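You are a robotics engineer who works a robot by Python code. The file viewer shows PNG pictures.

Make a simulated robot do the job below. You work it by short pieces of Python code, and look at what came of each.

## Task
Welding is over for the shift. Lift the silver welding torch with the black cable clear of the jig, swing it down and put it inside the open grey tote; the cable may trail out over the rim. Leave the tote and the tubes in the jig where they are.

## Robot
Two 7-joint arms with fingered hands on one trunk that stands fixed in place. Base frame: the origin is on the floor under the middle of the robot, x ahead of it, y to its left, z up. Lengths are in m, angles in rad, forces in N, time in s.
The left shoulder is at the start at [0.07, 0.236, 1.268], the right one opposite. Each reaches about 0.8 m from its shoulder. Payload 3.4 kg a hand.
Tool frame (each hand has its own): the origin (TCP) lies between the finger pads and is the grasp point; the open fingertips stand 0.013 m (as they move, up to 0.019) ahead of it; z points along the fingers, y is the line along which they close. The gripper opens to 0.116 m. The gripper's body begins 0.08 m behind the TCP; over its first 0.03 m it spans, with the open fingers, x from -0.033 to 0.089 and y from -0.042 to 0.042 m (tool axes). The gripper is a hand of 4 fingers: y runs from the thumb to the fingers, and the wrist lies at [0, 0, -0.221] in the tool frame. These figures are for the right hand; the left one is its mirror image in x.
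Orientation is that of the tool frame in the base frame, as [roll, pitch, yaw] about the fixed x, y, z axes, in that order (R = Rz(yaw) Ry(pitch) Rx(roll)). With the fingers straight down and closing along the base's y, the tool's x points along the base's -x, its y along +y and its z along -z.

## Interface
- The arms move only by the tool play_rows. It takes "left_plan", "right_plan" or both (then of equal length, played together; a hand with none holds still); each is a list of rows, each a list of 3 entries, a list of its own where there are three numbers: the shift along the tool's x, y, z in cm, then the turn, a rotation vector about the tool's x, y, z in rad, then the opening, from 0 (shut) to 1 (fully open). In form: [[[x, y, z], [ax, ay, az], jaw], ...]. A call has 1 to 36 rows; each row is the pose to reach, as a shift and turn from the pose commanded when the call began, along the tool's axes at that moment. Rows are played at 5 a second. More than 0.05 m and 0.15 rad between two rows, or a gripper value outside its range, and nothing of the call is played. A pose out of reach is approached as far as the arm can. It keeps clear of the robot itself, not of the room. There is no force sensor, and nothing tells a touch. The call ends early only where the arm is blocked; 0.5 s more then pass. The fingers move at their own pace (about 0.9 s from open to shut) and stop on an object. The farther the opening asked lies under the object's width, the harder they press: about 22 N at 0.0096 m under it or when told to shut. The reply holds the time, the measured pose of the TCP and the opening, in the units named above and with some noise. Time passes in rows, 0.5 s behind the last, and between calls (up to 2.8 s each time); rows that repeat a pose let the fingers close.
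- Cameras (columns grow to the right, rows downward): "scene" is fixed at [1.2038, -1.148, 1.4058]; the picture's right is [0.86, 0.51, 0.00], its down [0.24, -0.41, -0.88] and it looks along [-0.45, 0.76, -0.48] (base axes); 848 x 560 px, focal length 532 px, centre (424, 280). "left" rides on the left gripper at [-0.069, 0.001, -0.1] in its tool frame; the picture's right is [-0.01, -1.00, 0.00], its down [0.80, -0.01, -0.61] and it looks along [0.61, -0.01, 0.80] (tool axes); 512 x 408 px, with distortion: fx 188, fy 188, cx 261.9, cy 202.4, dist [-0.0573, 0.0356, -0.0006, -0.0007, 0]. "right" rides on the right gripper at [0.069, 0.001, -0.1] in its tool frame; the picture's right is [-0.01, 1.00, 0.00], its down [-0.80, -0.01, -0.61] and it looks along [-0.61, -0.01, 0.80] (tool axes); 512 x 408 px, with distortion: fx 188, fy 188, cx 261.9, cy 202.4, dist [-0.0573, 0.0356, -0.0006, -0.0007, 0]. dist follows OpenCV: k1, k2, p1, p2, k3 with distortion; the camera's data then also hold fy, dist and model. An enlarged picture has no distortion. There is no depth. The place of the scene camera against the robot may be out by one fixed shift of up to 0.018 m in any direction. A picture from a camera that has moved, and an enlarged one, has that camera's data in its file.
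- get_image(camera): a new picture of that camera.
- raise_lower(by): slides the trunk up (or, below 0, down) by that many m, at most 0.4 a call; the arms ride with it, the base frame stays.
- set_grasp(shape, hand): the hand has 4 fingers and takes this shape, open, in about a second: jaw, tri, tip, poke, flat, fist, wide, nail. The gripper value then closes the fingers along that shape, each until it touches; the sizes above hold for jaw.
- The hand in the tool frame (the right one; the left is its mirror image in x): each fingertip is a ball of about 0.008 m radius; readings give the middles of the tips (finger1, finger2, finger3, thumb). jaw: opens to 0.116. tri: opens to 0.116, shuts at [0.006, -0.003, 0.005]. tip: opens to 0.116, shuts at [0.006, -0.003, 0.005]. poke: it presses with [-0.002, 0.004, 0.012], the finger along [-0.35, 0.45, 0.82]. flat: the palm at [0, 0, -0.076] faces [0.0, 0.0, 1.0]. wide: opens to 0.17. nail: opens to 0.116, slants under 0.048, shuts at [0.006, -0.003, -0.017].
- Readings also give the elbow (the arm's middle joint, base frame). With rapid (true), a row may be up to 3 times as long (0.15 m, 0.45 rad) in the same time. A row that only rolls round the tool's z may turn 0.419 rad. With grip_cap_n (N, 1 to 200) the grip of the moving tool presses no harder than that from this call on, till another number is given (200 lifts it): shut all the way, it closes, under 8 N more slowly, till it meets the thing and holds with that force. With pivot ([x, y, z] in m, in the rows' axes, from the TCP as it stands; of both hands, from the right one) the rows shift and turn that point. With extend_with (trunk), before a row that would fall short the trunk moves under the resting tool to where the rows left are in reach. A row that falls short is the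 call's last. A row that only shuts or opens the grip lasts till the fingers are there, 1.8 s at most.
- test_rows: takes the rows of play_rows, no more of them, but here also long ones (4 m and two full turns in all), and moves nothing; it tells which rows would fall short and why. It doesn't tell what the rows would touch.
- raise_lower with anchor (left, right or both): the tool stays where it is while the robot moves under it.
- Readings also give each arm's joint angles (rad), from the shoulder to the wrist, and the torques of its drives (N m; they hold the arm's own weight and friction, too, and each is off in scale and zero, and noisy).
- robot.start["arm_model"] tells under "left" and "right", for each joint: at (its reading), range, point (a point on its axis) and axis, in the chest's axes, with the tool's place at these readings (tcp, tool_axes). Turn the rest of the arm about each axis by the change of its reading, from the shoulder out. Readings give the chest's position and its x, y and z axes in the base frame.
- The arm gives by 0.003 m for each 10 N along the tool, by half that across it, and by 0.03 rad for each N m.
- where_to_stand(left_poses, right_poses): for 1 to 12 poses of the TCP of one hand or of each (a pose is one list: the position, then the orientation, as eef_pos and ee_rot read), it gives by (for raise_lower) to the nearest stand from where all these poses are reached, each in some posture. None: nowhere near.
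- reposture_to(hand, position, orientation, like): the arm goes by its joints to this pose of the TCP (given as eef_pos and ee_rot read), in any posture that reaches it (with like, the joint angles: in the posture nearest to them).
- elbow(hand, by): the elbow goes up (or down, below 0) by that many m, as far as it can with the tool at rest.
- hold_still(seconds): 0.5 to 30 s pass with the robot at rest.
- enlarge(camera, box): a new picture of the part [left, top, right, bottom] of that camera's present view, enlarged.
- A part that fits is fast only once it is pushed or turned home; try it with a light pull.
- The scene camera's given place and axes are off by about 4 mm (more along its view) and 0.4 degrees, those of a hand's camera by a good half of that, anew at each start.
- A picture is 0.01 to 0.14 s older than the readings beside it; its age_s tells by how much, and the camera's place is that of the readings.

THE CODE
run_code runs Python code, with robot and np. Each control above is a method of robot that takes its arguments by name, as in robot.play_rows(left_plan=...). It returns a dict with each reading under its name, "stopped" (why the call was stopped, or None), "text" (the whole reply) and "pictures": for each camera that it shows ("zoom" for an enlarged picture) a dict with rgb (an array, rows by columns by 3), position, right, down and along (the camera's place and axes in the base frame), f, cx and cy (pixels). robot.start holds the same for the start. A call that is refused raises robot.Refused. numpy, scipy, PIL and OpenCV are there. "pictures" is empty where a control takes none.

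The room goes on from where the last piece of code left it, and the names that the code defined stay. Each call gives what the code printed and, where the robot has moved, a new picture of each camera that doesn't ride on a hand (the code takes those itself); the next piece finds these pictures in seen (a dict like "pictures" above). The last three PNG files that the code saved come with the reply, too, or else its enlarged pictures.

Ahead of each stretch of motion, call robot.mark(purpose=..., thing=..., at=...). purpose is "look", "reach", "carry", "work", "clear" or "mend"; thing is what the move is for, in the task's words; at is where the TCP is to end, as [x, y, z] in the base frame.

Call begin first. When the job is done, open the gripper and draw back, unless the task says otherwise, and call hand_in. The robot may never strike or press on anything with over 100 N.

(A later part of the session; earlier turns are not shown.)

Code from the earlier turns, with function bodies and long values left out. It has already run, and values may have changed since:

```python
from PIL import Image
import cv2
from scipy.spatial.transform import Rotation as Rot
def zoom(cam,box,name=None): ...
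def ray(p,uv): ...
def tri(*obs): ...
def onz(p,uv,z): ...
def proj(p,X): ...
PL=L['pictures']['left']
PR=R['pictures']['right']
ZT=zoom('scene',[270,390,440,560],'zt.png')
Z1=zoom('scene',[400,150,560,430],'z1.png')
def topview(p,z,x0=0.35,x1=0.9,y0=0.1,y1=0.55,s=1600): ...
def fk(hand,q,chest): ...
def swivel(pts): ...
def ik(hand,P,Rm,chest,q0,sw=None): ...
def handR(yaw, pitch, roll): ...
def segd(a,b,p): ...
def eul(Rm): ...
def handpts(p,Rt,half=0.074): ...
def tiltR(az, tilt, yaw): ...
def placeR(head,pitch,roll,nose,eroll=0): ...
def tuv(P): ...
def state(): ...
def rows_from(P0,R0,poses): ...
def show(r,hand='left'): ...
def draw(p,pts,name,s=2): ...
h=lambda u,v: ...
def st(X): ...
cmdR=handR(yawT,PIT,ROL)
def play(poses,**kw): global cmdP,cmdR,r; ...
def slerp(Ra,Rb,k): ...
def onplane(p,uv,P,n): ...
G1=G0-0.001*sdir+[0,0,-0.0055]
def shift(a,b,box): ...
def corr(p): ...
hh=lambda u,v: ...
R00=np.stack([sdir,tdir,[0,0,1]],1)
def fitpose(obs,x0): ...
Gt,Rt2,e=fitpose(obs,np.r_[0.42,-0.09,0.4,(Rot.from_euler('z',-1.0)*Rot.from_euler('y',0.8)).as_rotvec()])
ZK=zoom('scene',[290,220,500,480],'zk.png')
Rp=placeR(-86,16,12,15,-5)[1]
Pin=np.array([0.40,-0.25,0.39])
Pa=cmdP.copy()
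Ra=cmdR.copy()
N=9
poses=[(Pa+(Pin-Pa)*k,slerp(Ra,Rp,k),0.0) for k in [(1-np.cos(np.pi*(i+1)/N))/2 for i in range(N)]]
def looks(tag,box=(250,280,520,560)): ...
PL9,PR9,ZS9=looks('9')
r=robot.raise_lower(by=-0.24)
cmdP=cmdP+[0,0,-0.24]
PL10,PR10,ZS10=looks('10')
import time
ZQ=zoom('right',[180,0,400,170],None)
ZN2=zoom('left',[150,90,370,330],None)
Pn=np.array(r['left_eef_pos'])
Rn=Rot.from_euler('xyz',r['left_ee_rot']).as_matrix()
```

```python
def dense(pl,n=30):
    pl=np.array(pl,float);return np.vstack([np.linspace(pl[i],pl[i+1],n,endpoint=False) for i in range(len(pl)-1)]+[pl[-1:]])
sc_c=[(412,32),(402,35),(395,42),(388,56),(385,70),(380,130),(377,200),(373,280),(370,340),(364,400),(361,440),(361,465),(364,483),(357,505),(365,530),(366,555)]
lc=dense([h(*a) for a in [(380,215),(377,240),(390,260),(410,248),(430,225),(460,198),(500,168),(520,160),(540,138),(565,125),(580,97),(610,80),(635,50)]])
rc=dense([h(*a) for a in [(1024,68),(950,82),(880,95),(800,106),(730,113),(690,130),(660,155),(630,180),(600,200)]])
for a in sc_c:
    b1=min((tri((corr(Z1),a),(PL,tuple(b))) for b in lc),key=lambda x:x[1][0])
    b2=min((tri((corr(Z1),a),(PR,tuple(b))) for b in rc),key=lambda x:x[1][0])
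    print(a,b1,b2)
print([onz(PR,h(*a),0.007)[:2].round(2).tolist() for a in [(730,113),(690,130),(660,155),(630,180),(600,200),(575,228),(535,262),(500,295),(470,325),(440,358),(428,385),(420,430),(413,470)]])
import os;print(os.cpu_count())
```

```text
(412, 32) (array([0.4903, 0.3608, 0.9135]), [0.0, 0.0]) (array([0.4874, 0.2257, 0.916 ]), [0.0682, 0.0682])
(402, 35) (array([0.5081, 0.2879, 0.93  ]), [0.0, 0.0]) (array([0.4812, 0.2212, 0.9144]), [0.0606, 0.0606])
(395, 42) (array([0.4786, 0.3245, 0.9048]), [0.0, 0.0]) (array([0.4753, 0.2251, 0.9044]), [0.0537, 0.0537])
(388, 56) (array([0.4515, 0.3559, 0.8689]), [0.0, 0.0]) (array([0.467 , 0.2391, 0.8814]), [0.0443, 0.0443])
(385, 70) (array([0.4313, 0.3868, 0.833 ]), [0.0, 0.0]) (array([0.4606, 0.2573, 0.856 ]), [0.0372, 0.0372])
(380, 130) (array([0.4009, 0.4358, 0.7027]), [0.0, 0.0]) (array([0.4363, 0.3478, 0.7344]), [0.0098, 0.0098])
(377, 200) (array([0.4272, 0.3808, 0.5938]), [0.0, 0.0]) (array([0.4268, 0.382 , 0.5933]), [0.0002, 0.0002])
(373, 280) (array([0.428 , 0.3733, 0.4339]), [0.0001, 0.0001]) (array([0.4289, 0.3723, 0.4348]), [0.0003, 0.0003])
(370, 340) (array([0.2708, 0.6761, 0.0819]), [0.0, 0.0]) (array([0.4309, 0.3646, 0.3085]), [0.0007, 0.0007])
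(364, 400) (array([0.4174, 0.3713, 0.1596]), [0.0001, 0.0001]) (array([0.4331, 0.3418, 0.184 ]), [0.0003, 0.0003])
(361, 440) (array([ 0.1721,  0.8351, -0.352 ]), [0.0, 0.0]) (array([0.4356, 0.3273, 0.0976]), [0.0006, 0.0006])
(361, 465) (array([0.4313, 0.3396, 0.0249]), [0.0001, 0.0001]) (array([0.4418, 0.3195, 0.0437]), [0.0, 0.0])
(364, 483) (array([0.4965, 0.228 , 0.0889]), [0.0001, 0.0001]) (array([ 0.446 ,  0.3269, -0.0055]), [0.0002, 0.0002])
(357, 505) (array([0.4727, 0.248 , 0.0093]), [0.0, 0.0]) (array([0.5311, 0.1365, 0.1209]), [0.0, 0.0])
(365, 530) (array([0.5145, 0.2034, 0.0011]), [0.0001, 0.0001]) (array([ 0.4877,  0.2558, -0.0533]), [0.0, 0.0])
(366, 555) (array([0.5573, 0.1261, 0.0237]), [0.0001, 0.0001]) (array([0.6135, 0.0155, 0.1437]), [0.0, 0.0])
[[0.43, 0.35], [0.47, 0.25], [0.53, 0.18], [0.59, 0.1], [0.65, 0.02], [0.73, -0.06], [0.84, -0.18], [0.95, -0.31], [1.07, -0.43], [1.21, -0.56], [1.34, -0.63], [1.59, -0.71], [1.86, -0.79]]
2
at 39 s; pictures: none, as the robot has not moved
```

```python
src='''
import numpy as np, copy
from scipy.spatial.transform import Rotation as Rot
rest=np.array([(0.4924,0.357,0.919),(0.474,0.365,0.915),(0.452,0.372,0.895),(0.438,0.377,0.85),(0.430,0.381,0.75),(0.427,0.382,0.59),(0.429,0.372,0.43),(0.431,0.362,0.31),(0.433,0.342,0.18),(0.436,0.327,0.09),(0.442,0.315,0.03),(0.452,0.29,0.008),(0.473,0.248,0.007),(0.53,0.18,.007),(0.59,0.1,.007),(0.65,0.02,.007),(0.73,-0.06,.007),(0.84,-0.18,.007),(0.95,-0.31,.007),(1.07,-0.43,.007),(1.21,-0.56,.007),(1.34,-0.63,.007),(1.5,-0.68,.007)])
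Tc=np.array([0.424,-0.281,0]);TU=np.array([[0.78,-0.626,0],[0.626,0.78,0],[0,0,1.]])
def cr(a,b): return np.stack([a[:,1]*b[:,2]-a[:,2]*b[:,1],a[:,2]*b[:,0]-a[:,0]*b[:,2],a[:,0]*b[:,1]-a[:,1]*b[:,0]],1)
def mv(R,v): return np.einsum('nij,nj->ni',R,v)
def qmul(a,b):
    return np.concatenate([a[:,3:]*b[:,:3]+b[:,3:]*a[:,:3]+cr(a[:,:3],b[:,:3]),a[:,3:]*b[:,3:]-(a[:,:3]*b[:,:3]).sum(1,keepdims=True)],1)
CJ=np.array([-1,-1,-1,1.])
def boxsd(p,c,hs):
    d=p-c;q=np.abs(d)-hs;o=np.maximum(q,0);n=np.sqrt((o*o).sum(1));ins=n<1e-9
    g=o/np.maximum(n,1e-9)[:,None]
    if ins.any():
        k=q.argmax(1);g[ins]=np.eye(3)[k[ins]];n=np.where(ins,q.max(1),n)
    return n,g*np.sign(d)
class Sim:
    def __init__(s,G1,R00,EI=0.2,rho=0.2,mt=0.7,com=-0.015,mu=0.8,L=0.05):
        d=np.r_[0,np.cumsum(np.linalg.norm(np.diff(rest,axis=0),axis=1))];n=int(d[-1]/L);t=np.arange(n+1)*L
        nd=np.stack([np.interp(t,d,rest[:,i]) for i in range(3)],1)
        s.G1=G1;s.R00=R00;c=G1+R00@[com,0.004,0]
        s.x=np.vstack([c,(nd[1:]+nd[:-1])/2]);s.n=n+1;s.x0=s.x.copy()
        s.q=np.tile([0,0,0,1.],(s.n,1));s.v=np.zeros((s.n,3));s.w=np.zeros((s.n,3))
        s.ra=nd[:-1]-s.x[:-1];s.rb=nd[:-1]-s.x[1:]
        s.mg=np.r_[mt,np.full(n,rho*L)];s.m=np.r_[mt,np.full(n,0.02)];s.I=np.r_[0.0025,np.full(n,4e-5)]
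        s.k=EI/L;s.mu=mu
        tp=np.array([(-0.095,0,0,.009),(-0.065,0,0,.018),(-0.035,0,0,.018),(0,0,0,.021),(-0.06,.027,.01,.011),(-0.06,.027,-.01,.011),(-0.04,.027,.01,.011),(-0.04,.027,-.01,.011),(0.04,0,0,.008),(0.078,0.002,.003,.008),(.112,.021,.006,.01),(.155,.07,.012,.01)])
        s.nt=len(tp);s.tp=tp
        ci=[0]*len(tp);cl=list(G1+tp[:,:3]@R00.T-c);crad=list(tp[:,3])
        for i in range(1,s.n):
            for f in ((-0.25,0.25,0.75) if i<14 else (0,))  :
                ci.append(i);cl.append(s.rb[i-1]*f*1.33);crad.append(0.007)
        s.ci=np.array(ci);s.cl=np.array(cl);s.cr=np.array(crad);s.ft=np.zeros((len(ci),3));s.kc=np.where(s.ci==0,6000,2000.)
        s.gl=G1-c;s.W=np.zeros(6);s.toteF=np.zeros(3);s.caps=[]
    def pose(s):
        R=Rot.from_quat(s.q[0]).as_matrix();return s.x[0]+R@s.gl,R@s.R00
    def pts(s):
        R=Rot.from_quat(s.q).as_matrix();return s.x[s.ci]+mv(R[s.ci],s.cl)
    def step(s,tgt=None,dt=6e-4,damp=2.0,ext=None):
        R=Rot.from_quat(s.q).as_matrix();F=np.zeros((s.n,3));T=np.zeros((s.n,3));F[:,2]=-9.81*s.mg
        a=mv(R[:-1],s.ra);b=mv(R[1:],s.rb)
        f=5000*(s.x[1:]+b-s.x[:-1]-a)+2.0*(s.v[1:]+cr(s.w[1:],b)-s.v[:-1]-cr(s.w[:-1],a))
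        F[:-1]+=f;F[1:]-=f;T[:-1]+=cr(a,f);T[1:]-=cr(b,f)
        dq=qmul(s.q[1:],s.q[:-1]*CJ);sn=np.sqrt((dq[:,:3]**2).sum(1))+1e-12
        m=s.k*dq[:,:3]*(2*np.arctan2(sn,dq[:,3])/sn)[:,None]+0.012*(s.w[1:]-s.w[:-1]);T[:-1]+=m;T[1:]-=m
        s.M0=m[0];s.F0=f[0]
        r=mv(R[s.ci],s.cl);p=s.x[s.ci]+r;vp=s.v[s.ci]+cr(s.w[s.ci],r)
        pl=(p-Tc)@TU.T
        N=np.zeros_like(p);inside=(np.abs(pl[:,0])<0.19)&(np.abs(pl[:,1])<0.14)
        N[:,2]=np.maximum(s.cr+0.005*inside-p[:,2],0);tm=inside.copy()
        cu=np.stack([np.sign(pl[:,0])*0.188,0*pl[:,0],0*pl[:,0]+0.09],1);d,g=boxsd(pl,cu,np.array([0.007,0.145,0.09]));e=np.maximum(s.cr-d,0);N+=(g*e[:,None])@TU;tm|=e>0
        cv=np.stack([0*pl[:,0],np.sign(pl[:,1])*0.138,0*pl[:,0]+0.09],1);d,g=boxsd(pl,cv,np.array([0.195,0.007,0.09]));e=np.maximum(s.cr-d,0);N+=(g*e[:,None])@TU;tm|=e>0
        d,g=boxsd(p,np.array([-0.02,0,0.1]),np.array([0.18,0.18,0.1]));N+=g*np.maximum(s.cr+0.05-d,0)[:,None]
        for A,B,rad in s.caps:
            k=np.clip((p-A)@(B-A)/((B-A)@(B-A)),0,1);dv=p-A-k[:,None]*(B-A);d=np.sqrt((dv*dv).sum(1));N+=dv/d[:,None]*(np.maximum(s.cr+rad-d,0)*(s.ci>1))[:,None]
        pen=np.sqrt((N*N).sum(1));nn=N/np.maximum(pen,1e-12)[:,None];vn=(vp*nn).sum(1)
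        fn=np.maximum(s.kc*pen-np.where(s.ci==0,30,2.)*vn,0)*(pen>0)
        vt=vp-vn[:,None]*nn;ft=s.ft-s.kc[:,None]*0.5*vt*dt;ft-=nn*(ft*nn).sum(1)[:,None]
        mag=np.sqrt((ft*ft).sum(1));ft*=np.minimum(1,s.mu*fn/np.maximum(mag,1e-12))[:,None];s.ft=ft
        fc=nn*fn[:,None]+ft;s.toteF=-fc[tm].sum(0);tc=cr(r,fc)
        for j in range(3):
            F[:,j]+=np.bincount(s.ci,fc[:,j],s.n);T[:,j]+=np.bincount(s.ci,tc[:,j],s.n)
        if tgt is not None:
            P,Q,ks=tgt;g=R[0]@s.gl
            fh=ks[0]*(P-s.x[0]-g)-60*s.v[0];e=qmul(Q[None],s.q[:1]*CJ)[0];mh=ks[1]*2*e[:3]*np.sign(e[3])-0.3*s.w[0]
            F[0]+=fh;T[0]+=mh+np.cross(g,fh);s.W=-np.r_[fh,mh]
        if ext is not None: ext(s,F,T,R)
        F[-1]+=3000*(s.x0[-1]-s.x[-1])
        s.v+=dt*(F/s.m[:,None]-damp*s.v);s.w+=dt*(T/s.I[:,None]-damp*s.w);s.x+=dt*s.v
        s.q+=0.5*dt*qmul(np.concatenate([s.w,np.zeros((s.n,1))],1),s.q);s.q/=np.sqrt((s.q**2).sum(1))[:,None]
    def move(s,P,Rm,Tt,hold=0.3,dt=6e-4,ks=(4000,60)):
        if not hasattr(s,'tP'): s.tP,s.tR=s.pose()
        Pa,Ra=s.tP,s.tR;n=int(Tt/dt);rv=Rot.from_matrix(Rm@Ra.T).as_rotvec();k=(1-np.cos(np.pi*np.arange(1,n+1)/n))/2
        Qs=(Rot.from_rotvec(k[:,None]*rv)*Rot.from_matrix(Ra@s.R00.T)).as_quat()
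        for i in range(n): s.step((Pa+(P-Pa)*k[i],Qs[i],ks),dt,damp=5)
        for i in range(int(hold/dt)): s.step((P,Qs[-1],ks),dt,damp=10)
        s.tP,s.tR=P,Rm
'''
open('rod.py','w').write(src);import importlib,sys;sys.path.insert(0,'.');import rod;importlib.reload(rod)
obs=[('white',ZN2,h(374,182)),('tip',ZN2,h(243,142)),('Mfi',ZN2,h(474,478)),('Mfo',ZN2,h(328,505)),('Mri',ZN2,h(520,712)),('Mro',ZN2,h(336,760)),('white',ZQ,h(254,316)),('tip',ZQ,h(250,443)),('white',corr(ZS10),(373,428)),('collar',corr(ZS10),(359,370))]
Gt10,Rt10,e=fitpose(obs,np.r_[0.40,-0.24,0.13,(Rot.from_euler('z',-1.0)*Rot.from_euler('y',0.8)).as_rotvec()]);print(Gt10,np.degrees(Rot.from_matrix(Rt10).as_euler('xyz')),e)
def E(y,p,ro): return Rot.from_euler('xyz',np.radians([ro,p,y])).as_matrix()
path=[(G1+[-0.015,-0.016,0.065],E(-24,-7,0),0.5),(np.array([0.424,-0.094,0.943]),E(-75,-11,-5),1.2),(np.array([0.423,-0.09,0.7]),E(-70,5,0),0.7),(Gt,Rt2,0.8),(np.array([0.402,-0.24,0.372]),E(-60,41,10),0.7),(Gt10,Rt10,0.7)]
def runpath(**kw):
    s=rod.Sim(G1,R00,**kw);rec=[]
    for P,Rm,T in path:
        s.move(P,Rm,T);rec.append((s.pts(),s.W.copy()))
    return s,rec
t0=time.time();s1,rec1=runpath(EI=0.2,rho=0.2);print(time.time()-t0)
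for pp,w in rec1: print(w.round(2))
def ov(p,recs,name):
    im=p['rgb'].copy()
    for pts,col in recs:
        uv=proj(corr(p),pts[12:]);cv2.polylines(im,[uv.round().astype(np.int32)],False,col,1)
        for a in proj(corr(p),pts[:12]): cv2.circle(im,tuple(int(x) for x in a),2,col,-1)
    Image.fromarray(im).save(name)
ov(ZK,[(rec1[3][0],(255,0,0))],'o1.png');ov(ZS9,[(rec1[4][0],(255,0,0))],'o2.png');ov(ZS10,[(rec1[5][0],(255,0,0))],'o3.png')
```

```text
[ 0.39984185 -0.23326417  0.12590342] [ 13.40447545  48.75751852 -56.32936814] 0.009081545065602676
9.81999683380127
[-0.02 -0.06 -9.27 -0.18 -0.34  0.  ]
[-0.11  0.77 -8.18  0.11 -0.1   0.15]
[-1.3  -0.93 -4.02  0.51  0.55  0.52]
[-1.42 -1.93 -4.42  0.45  0.19  0.69]
[-1.4  -1.89 -4.33  0.75  0.18  0.66]
[-1.62 -3.32 -3.36  1.42  0.2   0.76]
at 39 s; pictures: o1.png, o2.png, o3.png
```

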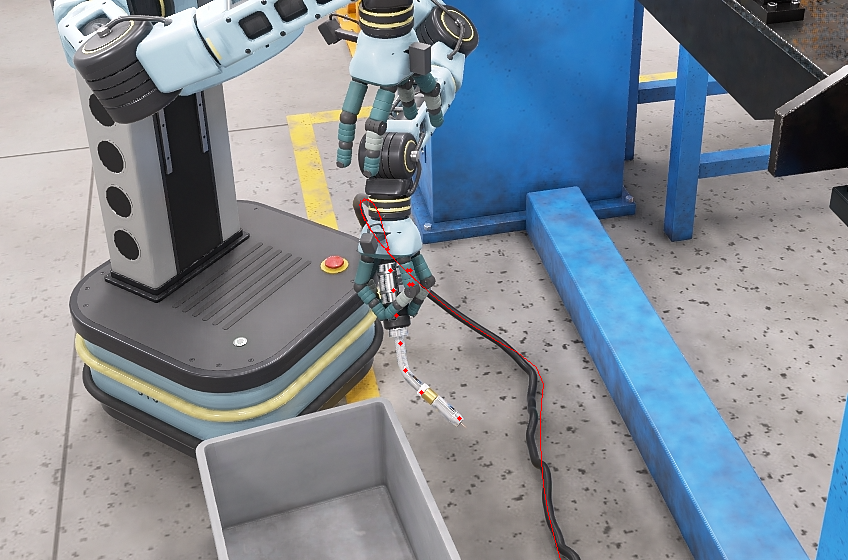

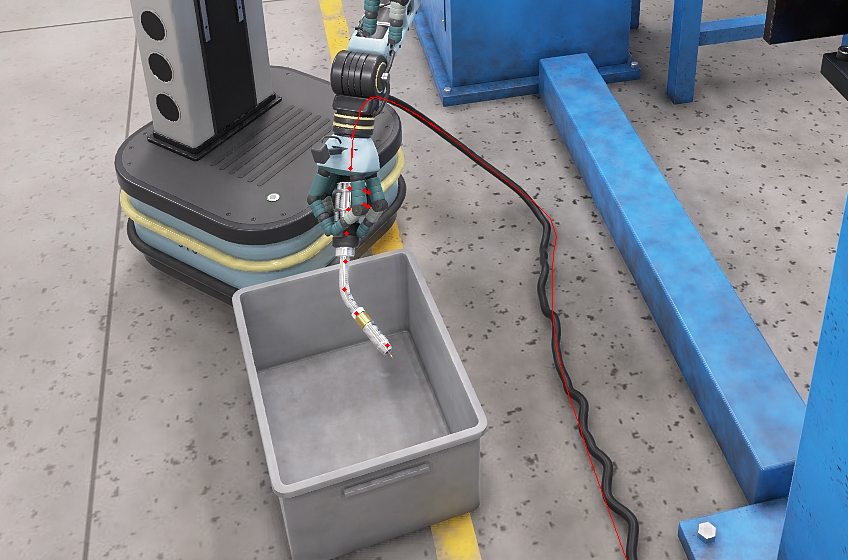

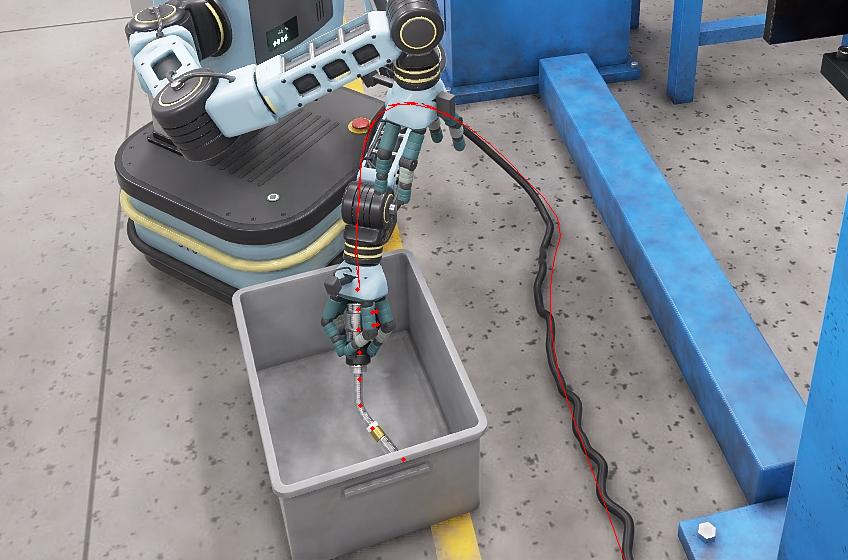

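```python
import copy
def desc(s):
    P,Rm=s.pose();tp=s.pts()[:12];u=tuv(tp)
    return 'grip uv %s z %.3f ypr %s cone %s z %.3f tip %s z %.3f zmax %.3f toteF %s'%(tuv(P).round(3),P[2],np.degrees(Rot.from_matrix(Rm).as_euler('xyz'))[::-1].round(),u[0].round(3),tp[0,2],u[-1].round(3),tp[-1,2],(tp[:,2]+s.tp[:,3]).max(),s.toteF.round(1))
def release(s,damp=1.0,T=2.0,verbose=False):
    s=copy.deepcopy(s);zm=0;fm=0
    for i in range(int(T/6e-4)):
        s.step(None,damp=damp if i*6e-4<T-0.5 else 8)
        if i%50==0: zm=max(zm,s.pts()[:12,2].max());fm=max(fm,np.linalg.norm(s.toteF[:2]))
        if verbose and i%300==0: print('   ',round(i*6e-4,2),desc(s))
    return s,round(zm,3),round(fm,1)
sa=copy.deepcopy(s1);sa.move(Gt10+[0,0,-0.012],Rt10,0.2);print(desc(sa),sa.W.round(2))
for dmp in (1,8):
    so,zm,fm=release(sa,dmp,verbose=True);print(dmp,desc(so),zm,fm)
ov(ZS10,[(so.pts(),(255,0,0))],'o1.png')
```

```text
grip uv [-0.049  0.021] z 0.114 ypr [-55.  50.  15.] cone [-0.108  0.038] z 0.186 tip [0.087 0.05 ] z 0.014 zmax 0.195 toteF [ 0.8 -0.4 -3.1] [-2.58 -2.85 -0.2   1.3  -0.09  0.76]
    0.0 grip uv [-0.049  0.021] z 0.114 ypr [-55.  50.  15.] cone [-0.108  0.038] z 0.186 tip [0.087 0.05 ] z 0.014 zmax 0.195 toteF [ 0.8 -0.4 -3.1]
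    0.18 grip uv [-0.085 -0.017] z 0.061 ypr [ 31.  22. 144.] cone [-0.115 -0.099] z 0.097 tip [0.029 0.107] z 0.031 zmax 0.117 toteF [-1.  -3.3 -6.8]
    0.36 grip uv [-0.085 -0.002] z 0.042 ypr [ 31.  17. 151.] cone [-0.116 -0.087] z 0.070 tip [0.031 0.12 ] z 0.020 zmax 0.091 toteF [-1.6 -1.2 -2.5]
    0.54 grip uv [-0.081 -0.007] z 0.029 ypr [ 34.  10. 154.] cone [-0.109 -0.096] z 0.046 tip [0.032 0.121] z 0.022 zmax 0.071 toteF [ 0.4 -0.6 -9.9]
    0.72 grip uv [-0.082 -0.006] z 0.029 ypr [ 33.  10. 152.] cone [-0.111 -0.095] z 0.046 tip [0.031 0.121] z 0.024 zmax 0.072 toteF [-1.5  0.3 -8.4]
    0.9 grip uv [-0.081 -0.007] z 0.030 ypr [ 33.  10. 153.] cone [-0.109 -0.096] z 0.046 tip [0.031 0.121] z 0.023 zmax 0.072 toteF [-0.  -1.5 -7.3]
    1.08 grip uv [-0.081 -0.007] z 0.029 ypr [ 33.  10. 152.] cone [-0.109 -0.096] z 0.046 tip [0.031 0.122] z 0.024 zmax 0.072 toteF [-0.4 -0.8 -8.6]
    1.26 grip uv [-0.081 -0.007] z 0.029 ypr [ 33.  10. 152.] cone [-0.11  -0.096] z 0.046 tip [0.031 0.121] z 0.023 zmax 0.072 toteF [-0.  -0.7 -7.8]
    1.44 grip uv [-0.081 -0.007] z 0.029 ypr [ 33.  10. 153.] cone [-0.11  -0.096] z 0.046 tip [0.031 0.121] z 0.023 zmax 0.072 toteF [-0.2 -0.2 -8.2]
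    1.62 grip uv [-0.081 -0.007] z 0.029 ypr [ 33.  10. 153.] cone [-0.11  -0.096] z 0.046 tip [0.031 0.121] z 0.023 zmax 0.072 toteF [-0.3 -0.5 -8.2]
    1.8 grip uv [-0.081 -0.007] z 0.029 ypr [ 33.  10. 153.] cone [-0.11  -0.096] z 0.046 tip [0.031 0.121] z 0.023 zmax 0.072 toteF [-0.3 -0.4 -8.2]
    1.98 grip uv [-0.081 -0.007] z 0.029 ypr [ 33.  10. 153.] cone [-0.11  -0.096] z 0.046 tip [0.031 0.121] z 0.023 zmax 0.072 toteF [-0.2 -0.5 -8.2]
1 grip uv [-0.081 -0.007] z 0.029 ypr [ 33.  10. 153.] cone [-0.11  -0.096] z 0.046 tip [0.031 0.121] z 0.023 zmax 0.072 toteF [-0.2 -0.5 -8.2] 0.192 28.9
    0.0 grip uv [-0.049  0.021] z 0.114 ypr [-55.  50.  15.] cone [-0.108  0.038] z 0.186 tip [0.087 0.05 ] z 0.014 zmax 0.195 toteF [ 0.8 -0.4 -3.1]
    0.18 grip uv [-0.074 -0.001] z 0.075 ypr [ 26.  36. 125.] cone [-0.106 -0.07 ] z 0.130 tip [0.036 0.12 ] z 0.025 zmax 0.144 toteF [-0. -0. -0.]
    0.36 grip uv [-0.083 -0.   ] z 0.054 ypr [ 30.  25. 142.] cone [-0.114 -0.081] z 0.094 tip [0.033 0.121] z 0.020 zmax 0.113 toteF [  1.2  -2.9 -10. ]
    0.54 grip uv [-0.082 -0.003] z 0.056 ypr [ 30.  27. 136.] cone [-0.113 -0.082] z 0.099 tip [0.03  0.121] z 0.022 zmax 0.117 toteF [-0.7 -0.9 -7.2]
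    0.72 grip uv [-0.082 -0.003] z 0.056 ypr [ 30.  27. 136.] cone [-0.113 -0.082] z 0.099 tip [0.03  0.121] z 0.021 zmax 0.117 toteF [-0.7 -1.3 -7.4]
    0.9 grip uv [-0.082 -0.003] z 0.056 ypr [ 30.  27. 136.] cone [-0.112 -0.082] z 0.099 tip [0.03  0.121] z 0.021 zmax 0.117 toteF [-0.6 -1.6 -7.5]
    1.08 grip uv [-0.082 -0.003] z 0.056 ypr [ 30.  27. 136.] cone [-0.113 -0.082] z 0.099 tip [0.03  0.121] z 0.021 zmax 0.117 toteF [-0.6 -1.5 -7.4]
    1.26 grip uv [-0.082 -0.003] z 0.056 ypr [ 30.  27. 136.] cone [-0.113 -0.082] z 0.099 tip [0.03  0.121] z 0.021 zmax 0.117 toteF [-0.6 -1.5 -7.4]
    1.44 grip uv [-0.082 -0.003] z 0.056 ypr [ 30.  27. 136.] cone [-0.113 -0.082] z 0.099 tip [0.03  0.121] z 0.021 zmax 0.117 toteF [-0.6 -1.5 -7.4]
    1.62 grip uv [-0.082 -0.003] z 0.056 ypr [ 30.  27. 136.] cone [-0.113 -0.082] z 0.099 tip [0.03  0.121] z 0.021 zmax 0.117 toteF [-0.6 -1.5 -7.4]
    1.8 grip uv [-0.082 -0.003] z 0.056 ypr [ 30.  27. 136.] cone [-0.113 -0.082] z 0.099 tip [0.03  0.121] z 0.021 zmax 0.117 toteF [-0.6 -1.5 -7.4]
    1.98 grip uv [-0.082 -0.003] z 0.056 ypr [ 30.  27. 136.] cone [-0.113 -0.082] z 0.099 tip [0.03  0.121] z 0.021 zmax 0.117 toteF [-0.6 -1.5 -7.4]
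8 grip uv [-0.082 -0.003] z 0.056 ypr [ 30.  27. 136.] cone [-0.113 -0.082] z 0.099 tip [0.03  0.121] z 0.021 zmax 0.117 toteF [-0.6 -1.5 -7.4] 0.192 15.4
at 39 s; pictures: o1.png
```

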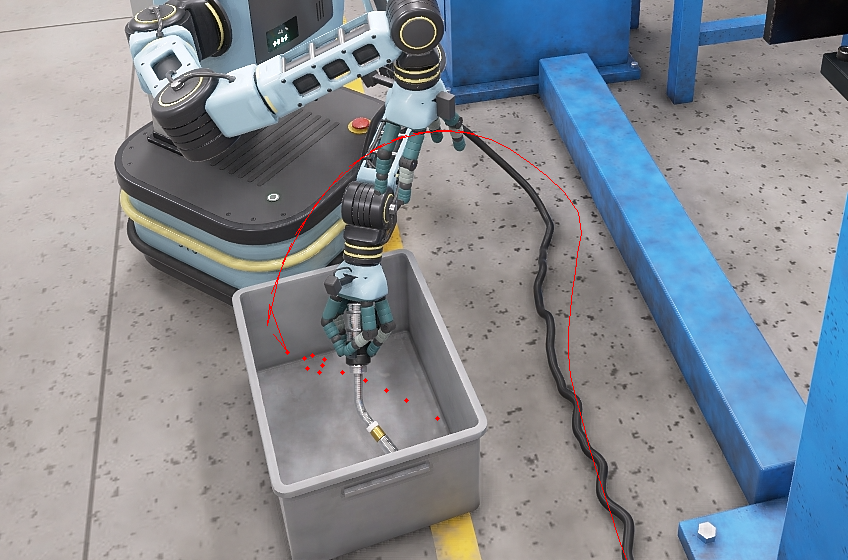

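```python
src2=src.replace("(-0.095,0,0,.009),(-0.065,0,0,.018),(-0.035,0,0,.018),(0,0,0,.021),","(-0.095,0,0,.009),(-0.083,0,0,.013),(-0.069,0,0,.018),(-0.058,0,0,.018),(-0.047,0,0,.018),(-0.035,0,0,.018),(-0.023,0,0,.018),(-0.01,0,0,.021),(0,0,0,.021),(0.02,0,0,.013),(0.055,0,0,.008),(.135,.045,.009,.01),(-0.05,.027,0,.012),")
src2=src2.replace("""        for A,B,rad in s.caps:
            k=np.clip((p-A)@(B-A)/((B-A)@(B-A)),0,1);dv=p-A-k[:,None]*(B-A);d=np.sqrt((dv*dv).sum(1));N+=dv/d[:,None]*(np.maximum(s.cr+rad-d,0)*(s.ci>1))[:,None]
""","""        if len(s.caps):
            A,B,rad=s.caps;AB=B-A;m_=s.nt+33;pa=p[:m_,None]-A
            k=np.clip((pa*AB).sum(2)/(AB*AB).sum(1),0,1);dv=pa-k[...,None]*AB;d=np.sqrt((dv*dv).sum(2))
            nh=(dv*(np.maximum(s.cr[:m_,None]+rad-d,0)/d)[...,None]).sum(1);N[:m_]+=nh*0.5;s.hpen=np.abs(nh).sum()
""")
src2+='''
def hand(P,R,w,E):
    C=[]
    for sx in(-1,1):
        for sy in(-1,1):
            y=w/2+0.008;kn=0.052+max(0,y-0.055)*0.2
            b=(sx*.019,sy*.028,-.08);k=(sx*.019,sy*kn,-.046);t=(sx*.019,sy*y,.005)
            C+=[(b,k,.01),(k,t,.008)]
    for x in(-.012,.012): C.append(((x,-.022,-.097),(x,.022,-.097),.02))
    C+=[((0,0,-.125),(0,0,-.2),.033),((0,0,-.215),(0,0,-.225),.045),((-.04,0,-.11),(-.075,0,-.11),.014)]
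    A=np.array([c[0] for c in C])@R.T+P;B=np.array([c[1] for c in C])@R.T+P;r=np.array([c[2] for c in C])
    return np.vstack([A,P-0.221*R[:,2]]),np.vstack([B,E]),np.r_[r,0.035]
'''
open('rod.py','w').write(src2);importlib.reload(rod)
def desc(s):
    P,Rm=s.pose();tp=s.pts()[:s.nt];u=tuv(tp)
    return 'grip %s z %.3f ypr %s cone %s z %.3f tip %s z %.3f zmax %.3f'%(tuv(P).round(3),P[2],np.degrees(Rot.from_matrix(Rm).as_euler('xyz'))[::-1].round(),u[0].round(3),tp[0,2],u[-1].round(3),tp[-1,2],(tp[:,2]+s.tp[:,3]).max())
En=np.array(r['left_elbow'])
def scenario(s0,dz0,dz1,Topen=2.0,verbose=False,dxy=(0,0)):
    s=copy.deepcopy(s0);s.move(Gt10+[0,0,-dz0],Rt10,0.2,hold=0.1);dt=6e-4;vm=0;fm=0;n=int((Topen+1.6)/dt)
    for i in range(n):
        t=i*dt
        if i%5==0:
            k=min(1,t/Topen);up=max(0,t-Topen-0.4)*0.3
            d=np.array([dxy[0]*k,dxy[1]*k,-dz0-dz1*k+up])
            s.caps=rod.hand(Pn+d,Rn,0.042+0.074*k,En+d)
        s.step(None,damp=2)
        if i%20==0: vm=max(vm,np.linalg.norm(s.v[0]));fm=0.8*fm+0.2*np.linalg.norm(s.toteF[:2]) if False else max(fm,np.linalg.norm(s.toteF[:2]))
        if verbose and i%400==0: print('   ',round(t,2),desc(s),round(s.hpen,4))
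    return s,round(vm,2),round(fm,1)
t0=time.time()
s1,_=runpath(EI=0.2,rho=0.2)
for dz1 in (0,0.06):
    so,vm,fm=scenario(s1,0.012,dz1,verbose=True);print(dz1,desc(so),vm,fm,time.time()-t0)
```

```text
Traceback (most recent call last):
  File "code39", line 23, in <module>
    open('rod.py','w').write(src2);importlib.reload(rod)
                                   ~~~~~~~~~~~~~~~~^^^^^
ImportError: module rod not in sys.modules
at 39 s; pictures: none, as the robot has not moved
```

```python
import types
rod=types.SimpleNamespace();_ns={};exec(src2,_ns);rod.Sim=_ns['Sim'];rod.hand=_ns['hand']
def desc(s):
    P,Rm=s.pose();tp=s.pts()[:s.nt];u=tuv(tp)
    return 'grip %s z %.3f ypr %s cone %s z %.3f tip %s z %.3f zmax %.3f'%(tuv(P).round(3),P[2],np.degrees(Rot.from_matrix(Rm).as_euler('xyz'))[::-1].round(),u[0].round(3),tp[0,2],u[-1].round(3),tp[-1,2],(tp[:,2]+s.tp[:,3]).max())
En=np.array(r['left_elbow'])
def scenario(s0,dz0,dz1,Topen=2.0,verbose=False,dxy=(0,0)):
    s=copy.deepcopy(s0);s.move(Gt10+[0,0,-dz0],Rt10,0.2,hold=0.1);dt=6e-4;vm=0;fm=0;n=int((Topen+1.6)/dt)
    for i in range(n):
        t=i*dt
        if i%5==0:
            k=min(1,t/Topen);up=max(0,t-Topen-0.4)*0.3
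            d=np.array([dxy[0]*k,dxy[1]*k,-dz0-dz1*k+up])
            s.caps=rod.hand(Pn+d,Rn,0.042+0.074*k,En+d)
        s.step(None,damp=2)
        if i%20==0: vm=max(vm,np.linalg.norm(s.v[0]));fm=max(fm,np.linalg.norm(s.toteF[:2]))
        if verbose and i%400==0: print('   ',round(t,2),desc(s),round(s.hpen,4))
    return s,round(vm,2),round(fm,1)
t0=time.time()
s1,_=runpath(EI=0.2,rho=0.2)
for dz1 in (0,0.06):
    so,vm,fm=scenario(s1,0.012,dz1,verbose=True);print(dz1,desc(so),vm,fm,time.time()-t0)
```

```text
0.0 grip [-0.049  0.021] z 0.114 ypr [-55.  50.  15.] cone [-0.108  0.038] z 0.186 tip [0.087 0.05 ] z 0.014 zmax 0.195 0.0019
    0.24 grip [-0.069  0.048] z 0.079 ypr [  5.  42. 118.] cone [-0.12  -0.001] z 0.142 tip [0.071 0.121] z 0.016 zmax 0.151 0.0063
    0.48 grip [-0.069  0.049] z 0.076 ypr [  4.  41. 118.] cone [-0.122  0.   ] z 0.139 tip [0.073 0.121] z 0.017 zmax 0.148 0.0018
    0.72 grip [-0.076  0.055] z 0.065 ypr [  6.  28. 150.] cone [-0.135 -0.005] z 0.109 tip [0.077 0.112] z 0.015 zmax 0.123 0.0
    0.96 grip [-0.069  0.043] z 0.055 ypr [ 12.  25. 144.] cone [-0.124 -0.023] z 0.095 tip [0.079 0.12 ] z 0.017 zmax 0.113 0.0
    1.2 grip [-0.067  0.04 ] z 0.057 ypr [ 12.  27. 140.] cone [-0.12  -0.025] z 0.100 tip [0.078 0.122] z 0.018 zmax 0.117 0.0
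    1.44 grip [-0.067  0.041] z 0.056 ypr [ 12.  26. 141.] cone [-0.121 -0.025] z 0.098 tip [0.078 0.121] z 0.018 zmax 0.116 0.0
    1.68 grip [-0.067  0.041] z 0.056 ypr [ 12.  26. 141.] cone [-0.121 -0.025] z 0.098 tip [0.078 0.121] z 0.018 zmax 0.116 0.0
    1.92 grip [-0.067  0.041] z 0.057 ypr [ 12.  27. 141.] cone [-0.121 -0.025] z 0.099 tip [0.078 0.121] z 0.018 zmax 0.117 0.0
    2.16 grip [-0.067  0.041] z 0.056 ypr [ 12.  27. 141.] cone [-0.121 -0.025] z 0.099 tip [0.078 0.121] z 0.018 zmax 0.116 0.0
    2.4 grip [-0.067  0.041] z 0.056 ypr [ 12.  26. 141.] cone [-0.121 -0.025] z 0.099 tip [0.078 0.121] z 0.018 zmax 0.116 0.0
    2.64 grip [-0.067  0.041] z 0.056 ypr [ 12.  27. 141.] cone [-0.121 -0.025] z 0.099 tip [0.078 0.121] z 0.018 zmax 0.116 0.0
    2.88 grip [-0.067  0.041] z 0.056 ypr [ 12.  27. 141.] cone [-0.121 -0.025] z 0.099 tip [0.078 0.121] z 0.018 zmax 0.116 0.0
    3.12 grip [-0.067  0.041] z 0.056 ypr [ 12.  27. 141.] cone [-0.121 -0.025] z 0.099 tip [0.078 0.121] z 0.018 zmax 0.116 0.0
    3.36 grip [-0.067  0.041] z 0.056 ypr [ 12.  27. 141.] cone [-0.121 -0.025] z 0.099 tip [0.078 0.121] z 0.018 zmax 0.116 0.0
0 grip [-0.067  0.041] z 0.056 ypr [ 12.  27. 141.] cone [-0.121 -0.025] z 0.099 tip [0.078 0.121] z 0.018 zmax 0.116 0.54 18.7 16.979052782058716
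    0.0 grip [-0.049  0.021] z 0.114 ypr [-55.  50.  15.] cone [-0.108  0.038] z 0.186 tip [0.087 0.05 ] z 0.014 zmax 0.195 0.0019
    0.24 grip [-0.068  0.054] z 0.085 ypr [  1.  45. 113.] cone [-0.119  0.011] z 0.153 tip [0.073 0.121] z 0.017 zmax 0.162 0.0003
    0.48 grip [-0.071  0.049] z 0.076 ypr [  5.  40. 121.] cone [-0.123 -0.001] z 0.137 tip [0.072 0.121] z 0.017 zmax 0.147 0.0025
    0.72 grip [-0.072  0.051] z 0.073 ypr [  6.  38. 127.] cone [-0.125 -0.002] z 0.131 tip [0.073 0.121] z 0.017 zmax 0.143 0.0016
    0.96 grip [-0.073  0.051] z 0.070 ypr [  5.  36. 126.] cone [-0.128 -0.003] z 0.127 tip [0.073 0.121] z 0.018 zmax 0.139 0.0021
    1.2 grip [-0.075  0.052] z 0.068 ypr [  5.  35. 126.] cone [-0.131 -0.001] z 0.124 tip [0.073 0.121] z 0.019 zmax 0.137 0.003
    1.44 grip [-0.076  0.055] z 0.068 ypr [  5.  34. 133.] cone [-0.133  0.001] z 0.120 tip [0.075 0.118] z 0.017 zmax 0.134 0.0022
    1.68 grip [-0.075  0.057] z 0.067 ypr [  4.  33. 135.] cone [-0.134  0.003] z 0.119 tip [0.076 0.119] z 0.017 zmax 0.132 0.006
    1.92 grip [-0.075  0.06 ] z 0.066 ypr [  4.  32. 136.] cone [-0.134  0.005] z 0.117 tip [0.077 0.12 ] z 0.017 zmax 0.131 0.0141
    2.16 grip [-0.074  0.061] z 0.065 ypr [  4.  32. 136.] cone [-0.134  0.006] z 0.116 tip [0.077 0.121] z 0.017 zmax 0.130 0.0166
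    2.4 grip [-0.074  0.061] z 0.066 ypr [  4.  32. 136.] cone [-0.134  0.006] z 0.116 tip [0.077 0.121] z 0.017 zmax 0.130 0.0166
    2.64 grip [-0.075  0.05 ] z 0.068 ypr [  6.  35. 130.] cone [-0.131 -0.005] z 0.122 tip [0.072 0.121] z 0.018 zmax 0.135 0.0
    2.88 grip [-0.074  0.048] z 0.069 ypr [  7.  36. 127.] cone [-0.128 -0.007] z 0.124 tip [0.072 0.121] z 0.018 zmax 0.137 0.0
    3.12 grip [-0.074  0.049] z 0.069 ypr [  6.  35. 128.] cone [-0.129 -0.006] z 0.124 tip [0.072 0.121] z 0.018 zmax 0.137 0.0
    3.36 grip [-0.074  0.049] z 0.069 ypr [  6.  35. 128.] cone [-0.129 -0.006] z 0.124 tip [0.072 0.121] z 0.018 zmax 0.137 0.0
0.06 grip [-0.074  0.049] z 0.069 ypr [  6.  36. 128.] cone [-0.128 -0.006] z 0.124 tip [0.072 0.121] z 0.018 zmax 0.137 0.63 18.9 23.426243543624878
at 39 s; pictures: none, as the robot has not moved
```

```python
gh10=Rn.T@(Gt10-Pn);Rh10=Rn.T@Rt10
def cand(dxy,phi,lean=0):
    Rm=Rot.from_euler('z',np.radians(phi)).as_matrix()
    Rm=Rn@Rot.from_euler('z',-np.radians(phi)).as_matrix()
    if lean: Rm=Rot.from_rotvec(np.radians(lean)*np.array([-1.,0,0])).as_matrix()@Rm
    P=Pn+[dxy[0],dxy[1],0];tipz=(P+Rm@gh10+Rm@Rh10@np.array([.155,.07,.012]))[2];P[2]+=0.014-tipz
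    return P,Rm
def scen2(s0,P,Rm,Topen=1.2,damp=2):
    s=copy.deepcopy(s0);s.move(P+Rm@gh10+[0,0,0.012],Rm@Rh10,0.4,hold=0);s.move(P+Rm@gh10,Rm@Rh10,0.15,hold=0.1);W0=s.W.copy();d0=desc(s);dt=6e-4;vm=0;fm=0;n=int((Topen+1.0)/dt)
    for i in range(n):
        t=i*dt
        if i%5==0:
            k=min(1,t/Topen);d=np.array([0,0,max(0,t-Topen-0.1)*0.3])
            s.caps=rod.hand(P+d,Rm,0.042+0.074*k,En+d+[0,0,P[2]-Pn[2]])
        s.step(None,damp=damp)
        if i%20==0: vm=max(vm,np.linalg.norm(s.v[0]));fm=max(fm,np.linalg.norm(s.toteF[:2]))
    return s,round(vm,2),round(fm,1),d0,W0
t0=time.time()
for dxy,phi,lean in [((-0.03,-0.02),0,0),((-0.05,-0.03),0,0),((-0.04,-0.03),0,8),((-0.04,-0.02),30,0),((-0.04,-0.03),30,10),((-0.03,-0.02),-20,0)]:
    P,Rm=cand(dxy,phi,lean)
    Rc=cmdR@Rn.T@Rm if False else Rm@Rn.T@cmdR
    t=robot.test_rows(left_plan=rows_from(cmdP,cmdR,[(cmdP+P-Pn+[0,0,0.02],Rc,0)]))['text'][:90].split('\n')[0]
    so,vm,fm,d0,W0=scen2(s1,P,Rm)
    print(dxy,phi,lean,P.round(3),t);print('   from',d0,W0.round(1));print('   to  ',desc(so),vm,fm,round(time.time()-t0))
```

```text
(-0.03, -0.02) 0 0 [ 0.368 -0.269  0.136] every row is in reach
   from grip [-0.06  -0.013] z 0.113 ypr [-55.  49.  15.] cone [-0.12   0.004] z 0.185 tip [0.076 0.015] z 0.014 zmax 0.194 [-3.6 -1.1  1.9  1.1 -0.4  0.6]
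   to   grip [-0.073  0.003] z 0.028 ypr [ 29.   9. 154.] cone [-0.108 -0.083] z 0.043 tip [0.05  0.122] z 0.023 zmax 0.069 0.67 17.9 10
(-0.05, -0.03) 0 0 [ 0.348 -0.279  0.136] left hand would fall short: row 1 (row 1: the arm would meet the robot's body; short by 0.
   from grip [-0.07  -0.033] z 0.113 ypr [-55.  49.  15.] cone [-0.129 -0.016] z 0.185 tip [ 0.067 -0.005] z 0.014 zmax 0.194 [-3.7 -0.3  2.2  1.1 -0.4  0.5]
   to   grip [-0.087 -0.003] z 0.050 ypr [ 32.  22. 146.] cone [-0.116 -0.087] z 0.085 tip [0.025 0.121] z 0.019 zmax 0.105 0.65 17.5 19
(-0.04, -0.03) 0 8 [ 0.358 -0.279  0.128] every row is in reach
   from grip [-0.06 -0.03] z 0.103 ypr [-59.  43.   9.] cone [-0.125 -0.005] z 0.168 tip [ 0.085 -0.012] z 0.014 zmax 0.177 [-3.4 -0.6  4.4  1.3 -0.3  0.5]
   to   grip [-0.086  0.019] z 0.069 ypr [ 18.  36. 125.] cone [-0.128 -0.045] z 0.126 tip [0.042 0.121] z 0.019 zmax 0.138 0.62 10.6 29
(-0.04, -0.02) 30 0 [ 0.358 -0.269  0.162] every row is in reach
   from grip [-0.075 -0.029] z 0.138 ypr [-46.  54.  -7.] cone [-0.13  -0.022] z 0.215 tip [0.026 0.029] z 0.014 zmax 0.224 [-2.4  1.1  0.8  0.8 -0.2 -0.3]
   to   grip [-0.113 -0.019] z 0.062 ypr [ 40.  30. 138.] cone [-0.128 -0.1  ] z 0.109 tip [-0.025  0.12 ] z 0.018 zmax 0.125 0.77 8.1 40
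(-0.04, -0.03) 30 10 [ 0.358 -0.279  0.158] every row is in reach
   from grip [-0.067 -0.04 ] z 0.134 ypr [-54.  47. -17.] cone [-0.129 -0.023] z 0.203 tip [0.048 0.001] z 0.014 zmax 0.212 [-2.2  2.4  3.5  1.   0.  -0.5]
   to   grip [-0.121 -0.014] z 0.075 ypr [ 33.  39. 126.] cone [-0.144 -0.084] z 0.135 tip [-0.024  0.113] z 0.016 zmax 0.146 0.71 12.7 49
(-0.03, -0.02) -20 0 [ 0.368 -0.269  0.119] left hand would fall short: row 1 (row 1: the arm would meet the robot's body; short by 0.
   from grip [-0.053 -0.009] z 0.098 ypr [-62.  47.  29.] cone [-0.112  0.016] z 0.168 tip [ 0.096 -0.011] z 0.014 zmax 0.177 [-3.3 -3.   1.7  1.  -0.6  1. ]
   to   grip [-0.059  0.043] z 0.065 ypr [  4.  34. 120.] cone [-0.117 -0.011] z 0.118 tip [0.089 0.116] z 0.023 zmax 0.133 0.59 21.3 60
at 51 s; pictures: scene
```

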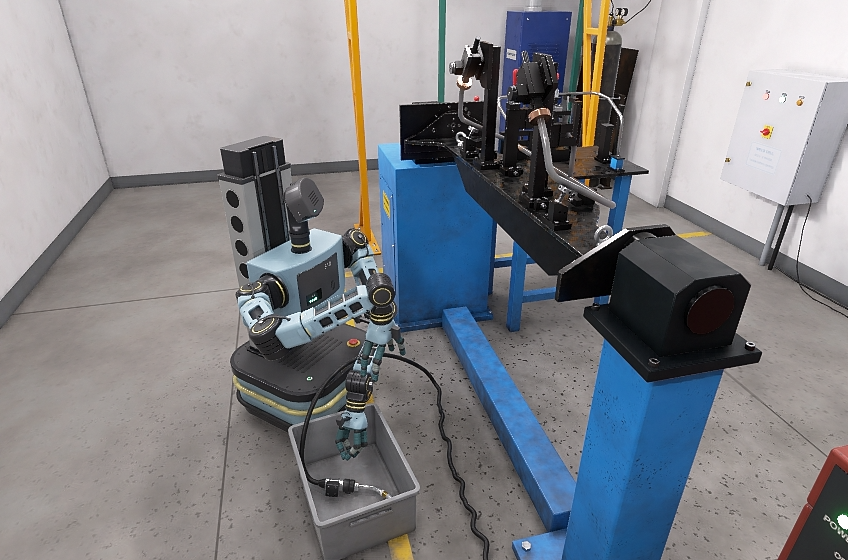

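```python
PL11,PR11,ZS11=looks('11')
ZT2=zoom('scene',[270,390,440,560],'zt2.png')
Image.fromarray(PL11['rgb']).resize((1024,816),Image.LANCZOS).save('l11.png')
Image.fromarray(PR11['rgb']).resize((1024,816),Image.LANCZOS).save('r11.png')
```

```text
at 51 s; pictures: zt2.png, l11.png, r11.png
```

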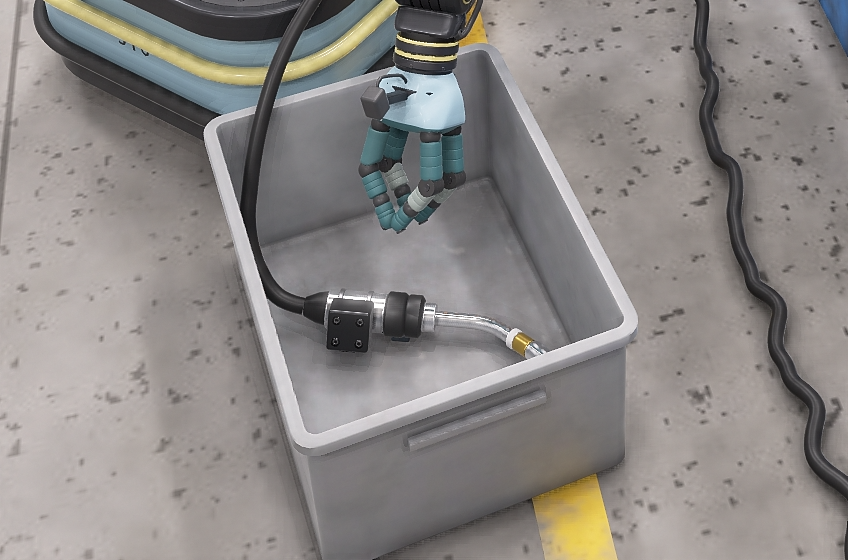

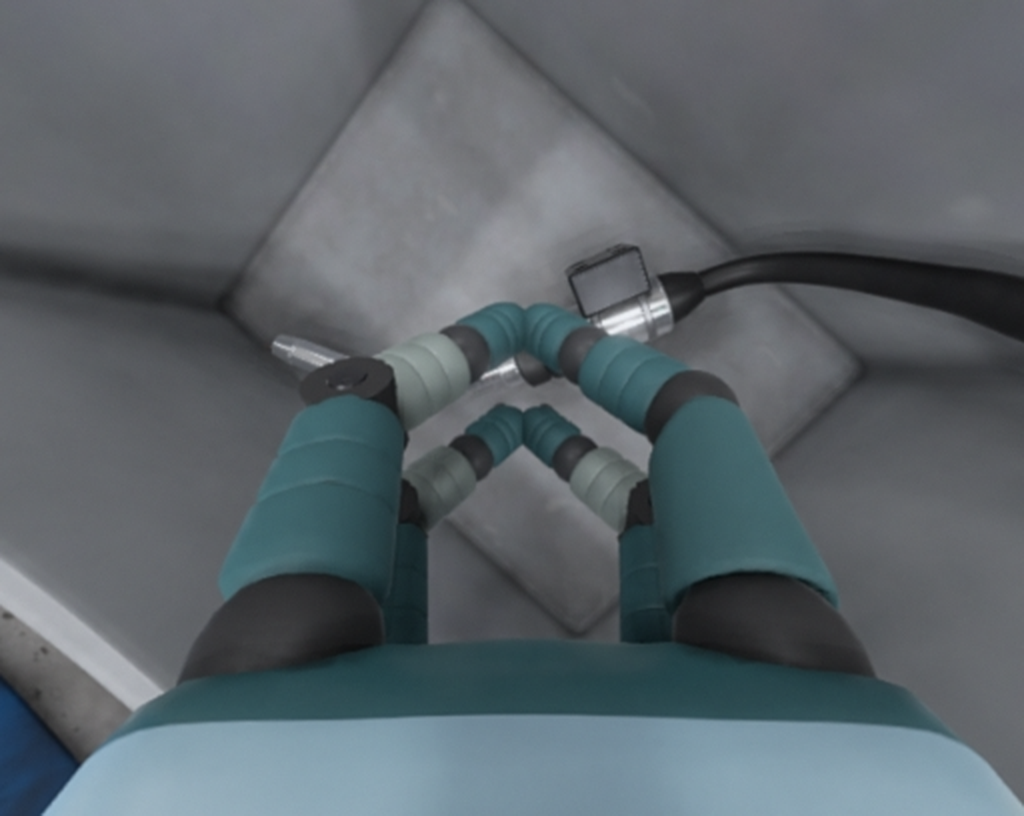

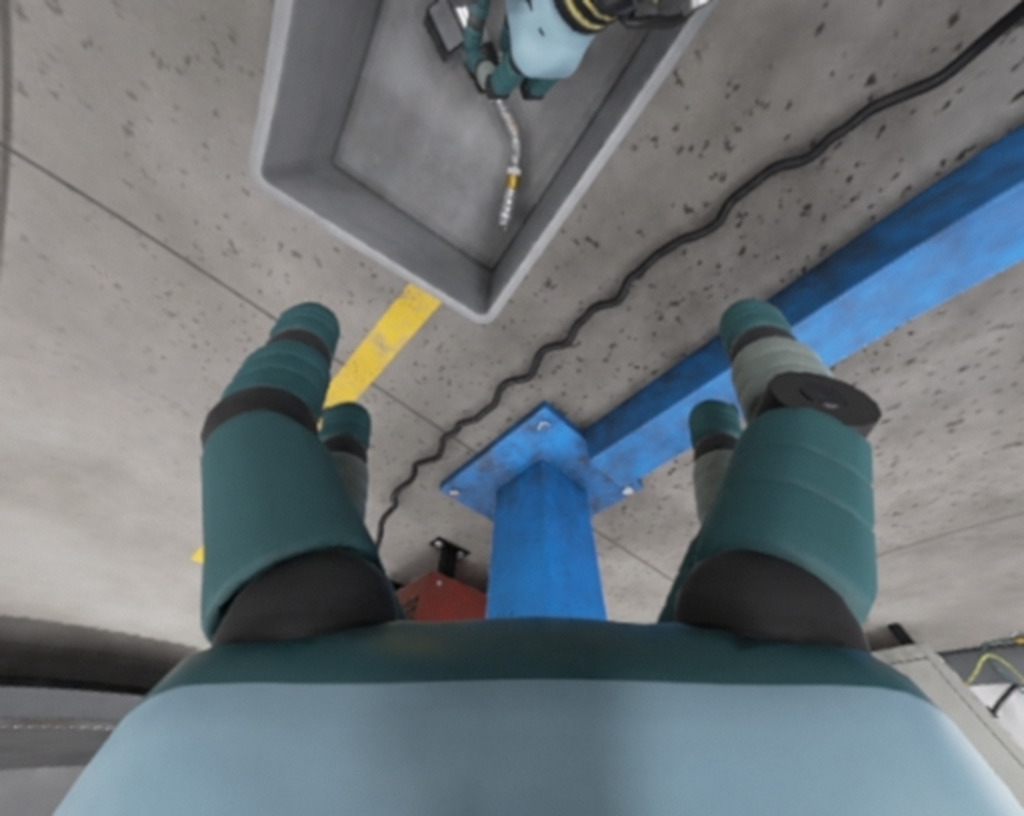

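```python
ZP2=zoom('scene',[280,310,460,450],'zp2.png')
for n_,a,b in [('A',(209,121),(207,125)),('B',(500,48),(494,44)),('C',(626,345),(636,334)),('D',(281,448),(299,449))]:
    pa,pb=onz(corr(ZT),a,0.18),onz(corr(ZT2),b,0.18);print(n_,(pb-pa).round(3))
print('tip',tri((PL11,h(274,343)),(PR11,h(504,227))),'cone',tri((PL11,h(703,286)),(corr(ZT2),(305,308))))
```

```text
A [ 0.002 -0.005  0.   ]
B [-0.009  0.002  0.   ]
C [0.001 0.014 0.   ]
D [0.013 0.007 0.   ]
tip (array([ 0.5737, -0.2506,  0.0509]), [0.0032, 0.0032]) cone (array([ 0.3159, -0.3141,  0.0345]), [0.0033, 0.0033])
at 51 s; pictures: zp2.png
```

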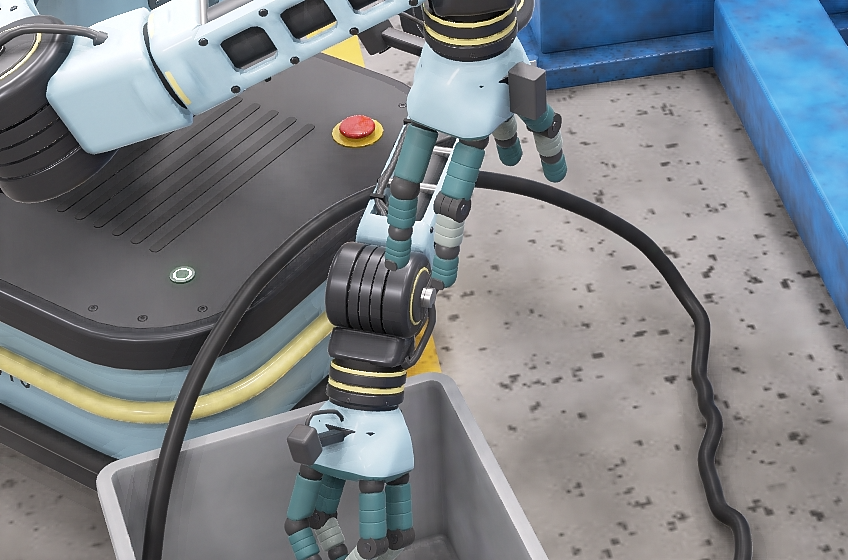

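```python
Pa=cmdP.copy()
poses=[(Pa+np.array([0.01,0,0.10])*k,cmdR,j) for k,j in [(0.12,0.25),(0.38,0.5),(0.68,0.75),(0.9,1.0),(1.0,1.0)]]
t=robot.test_rows(left_plan=rows_from(cmdP,cmdR,poses));print(t['text'][:60])
robot.mark(purpose='clear',thing='silver welding torch',at=[0.41,-0.25,0.55])
if 'every row' in t['text']:
    play(poses)
    r=robot.raise_lower(by=0.30);show(r)
PL12,PR12,ZS12=looks('12')
ZT3=zoom('scene',[270,390,440,560],'zt3.png')
Image.fromarray(PL12['rgb']).resize((1024,816),Image.LANCZOS).save('l12.png')
ZJ2=zoom('scene',[400,0,660,280],'zj2.png')
```

```text
every row is in reach
left fingertips at the last pose, as n
stopped None t 53.2 pos [0.4097, -0.2513, 0.2497] rot [3.004, 0.537, 1.604] w 0.1148
 q [ 0.97  -0.199 -1.408  1.227  0.869 -1.059  1.445] elbow [0.2891, 0.1565, 0.4419] chest [ 0.0016 -0.0009  0.5885] swivel 56 knob 0.807
 tips [[-0.0193, 0.0662, 0.0054], [0.0194, 0.0662, 0.0049], [0.0192, -0.0668, 0.0049], [-0.0193, -0.0663, 0.0043]] tq [9.83, -4.54, 5.29, 3.17, 0.0, 0.6, 0.04]
 cmd [ 0.41 -0.25  0.25] [3.004 0.539 1.601]
stopped None t 57.4 pos [0.4109, -0.2501, 0.5489] rot [3.005, 0.537, 1.603] w 0.1148
 q [ 0.969 -0.197 -1.407  1.229  0.867 -1.061  1.443] elbow [0.2896, 0.1569, 0.7446] chest [ 3.200e-03 -3.000e-04  8.874e-01] swivel 56 knob 0.532
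 tips [[-0.0193, 0.0662, 0.0054], [0.0194, 0.0662, 0.0049], [0.0192, -0.0668, 0.0049], [-0.0193, -0.0663, 0.0043]] tq [10.45, -3.53, 5.26, 3.41, -0.05, 0.44, 0.07]
at 57 s; pictures: scene, zt3.png, l12.png, zj2.png
```

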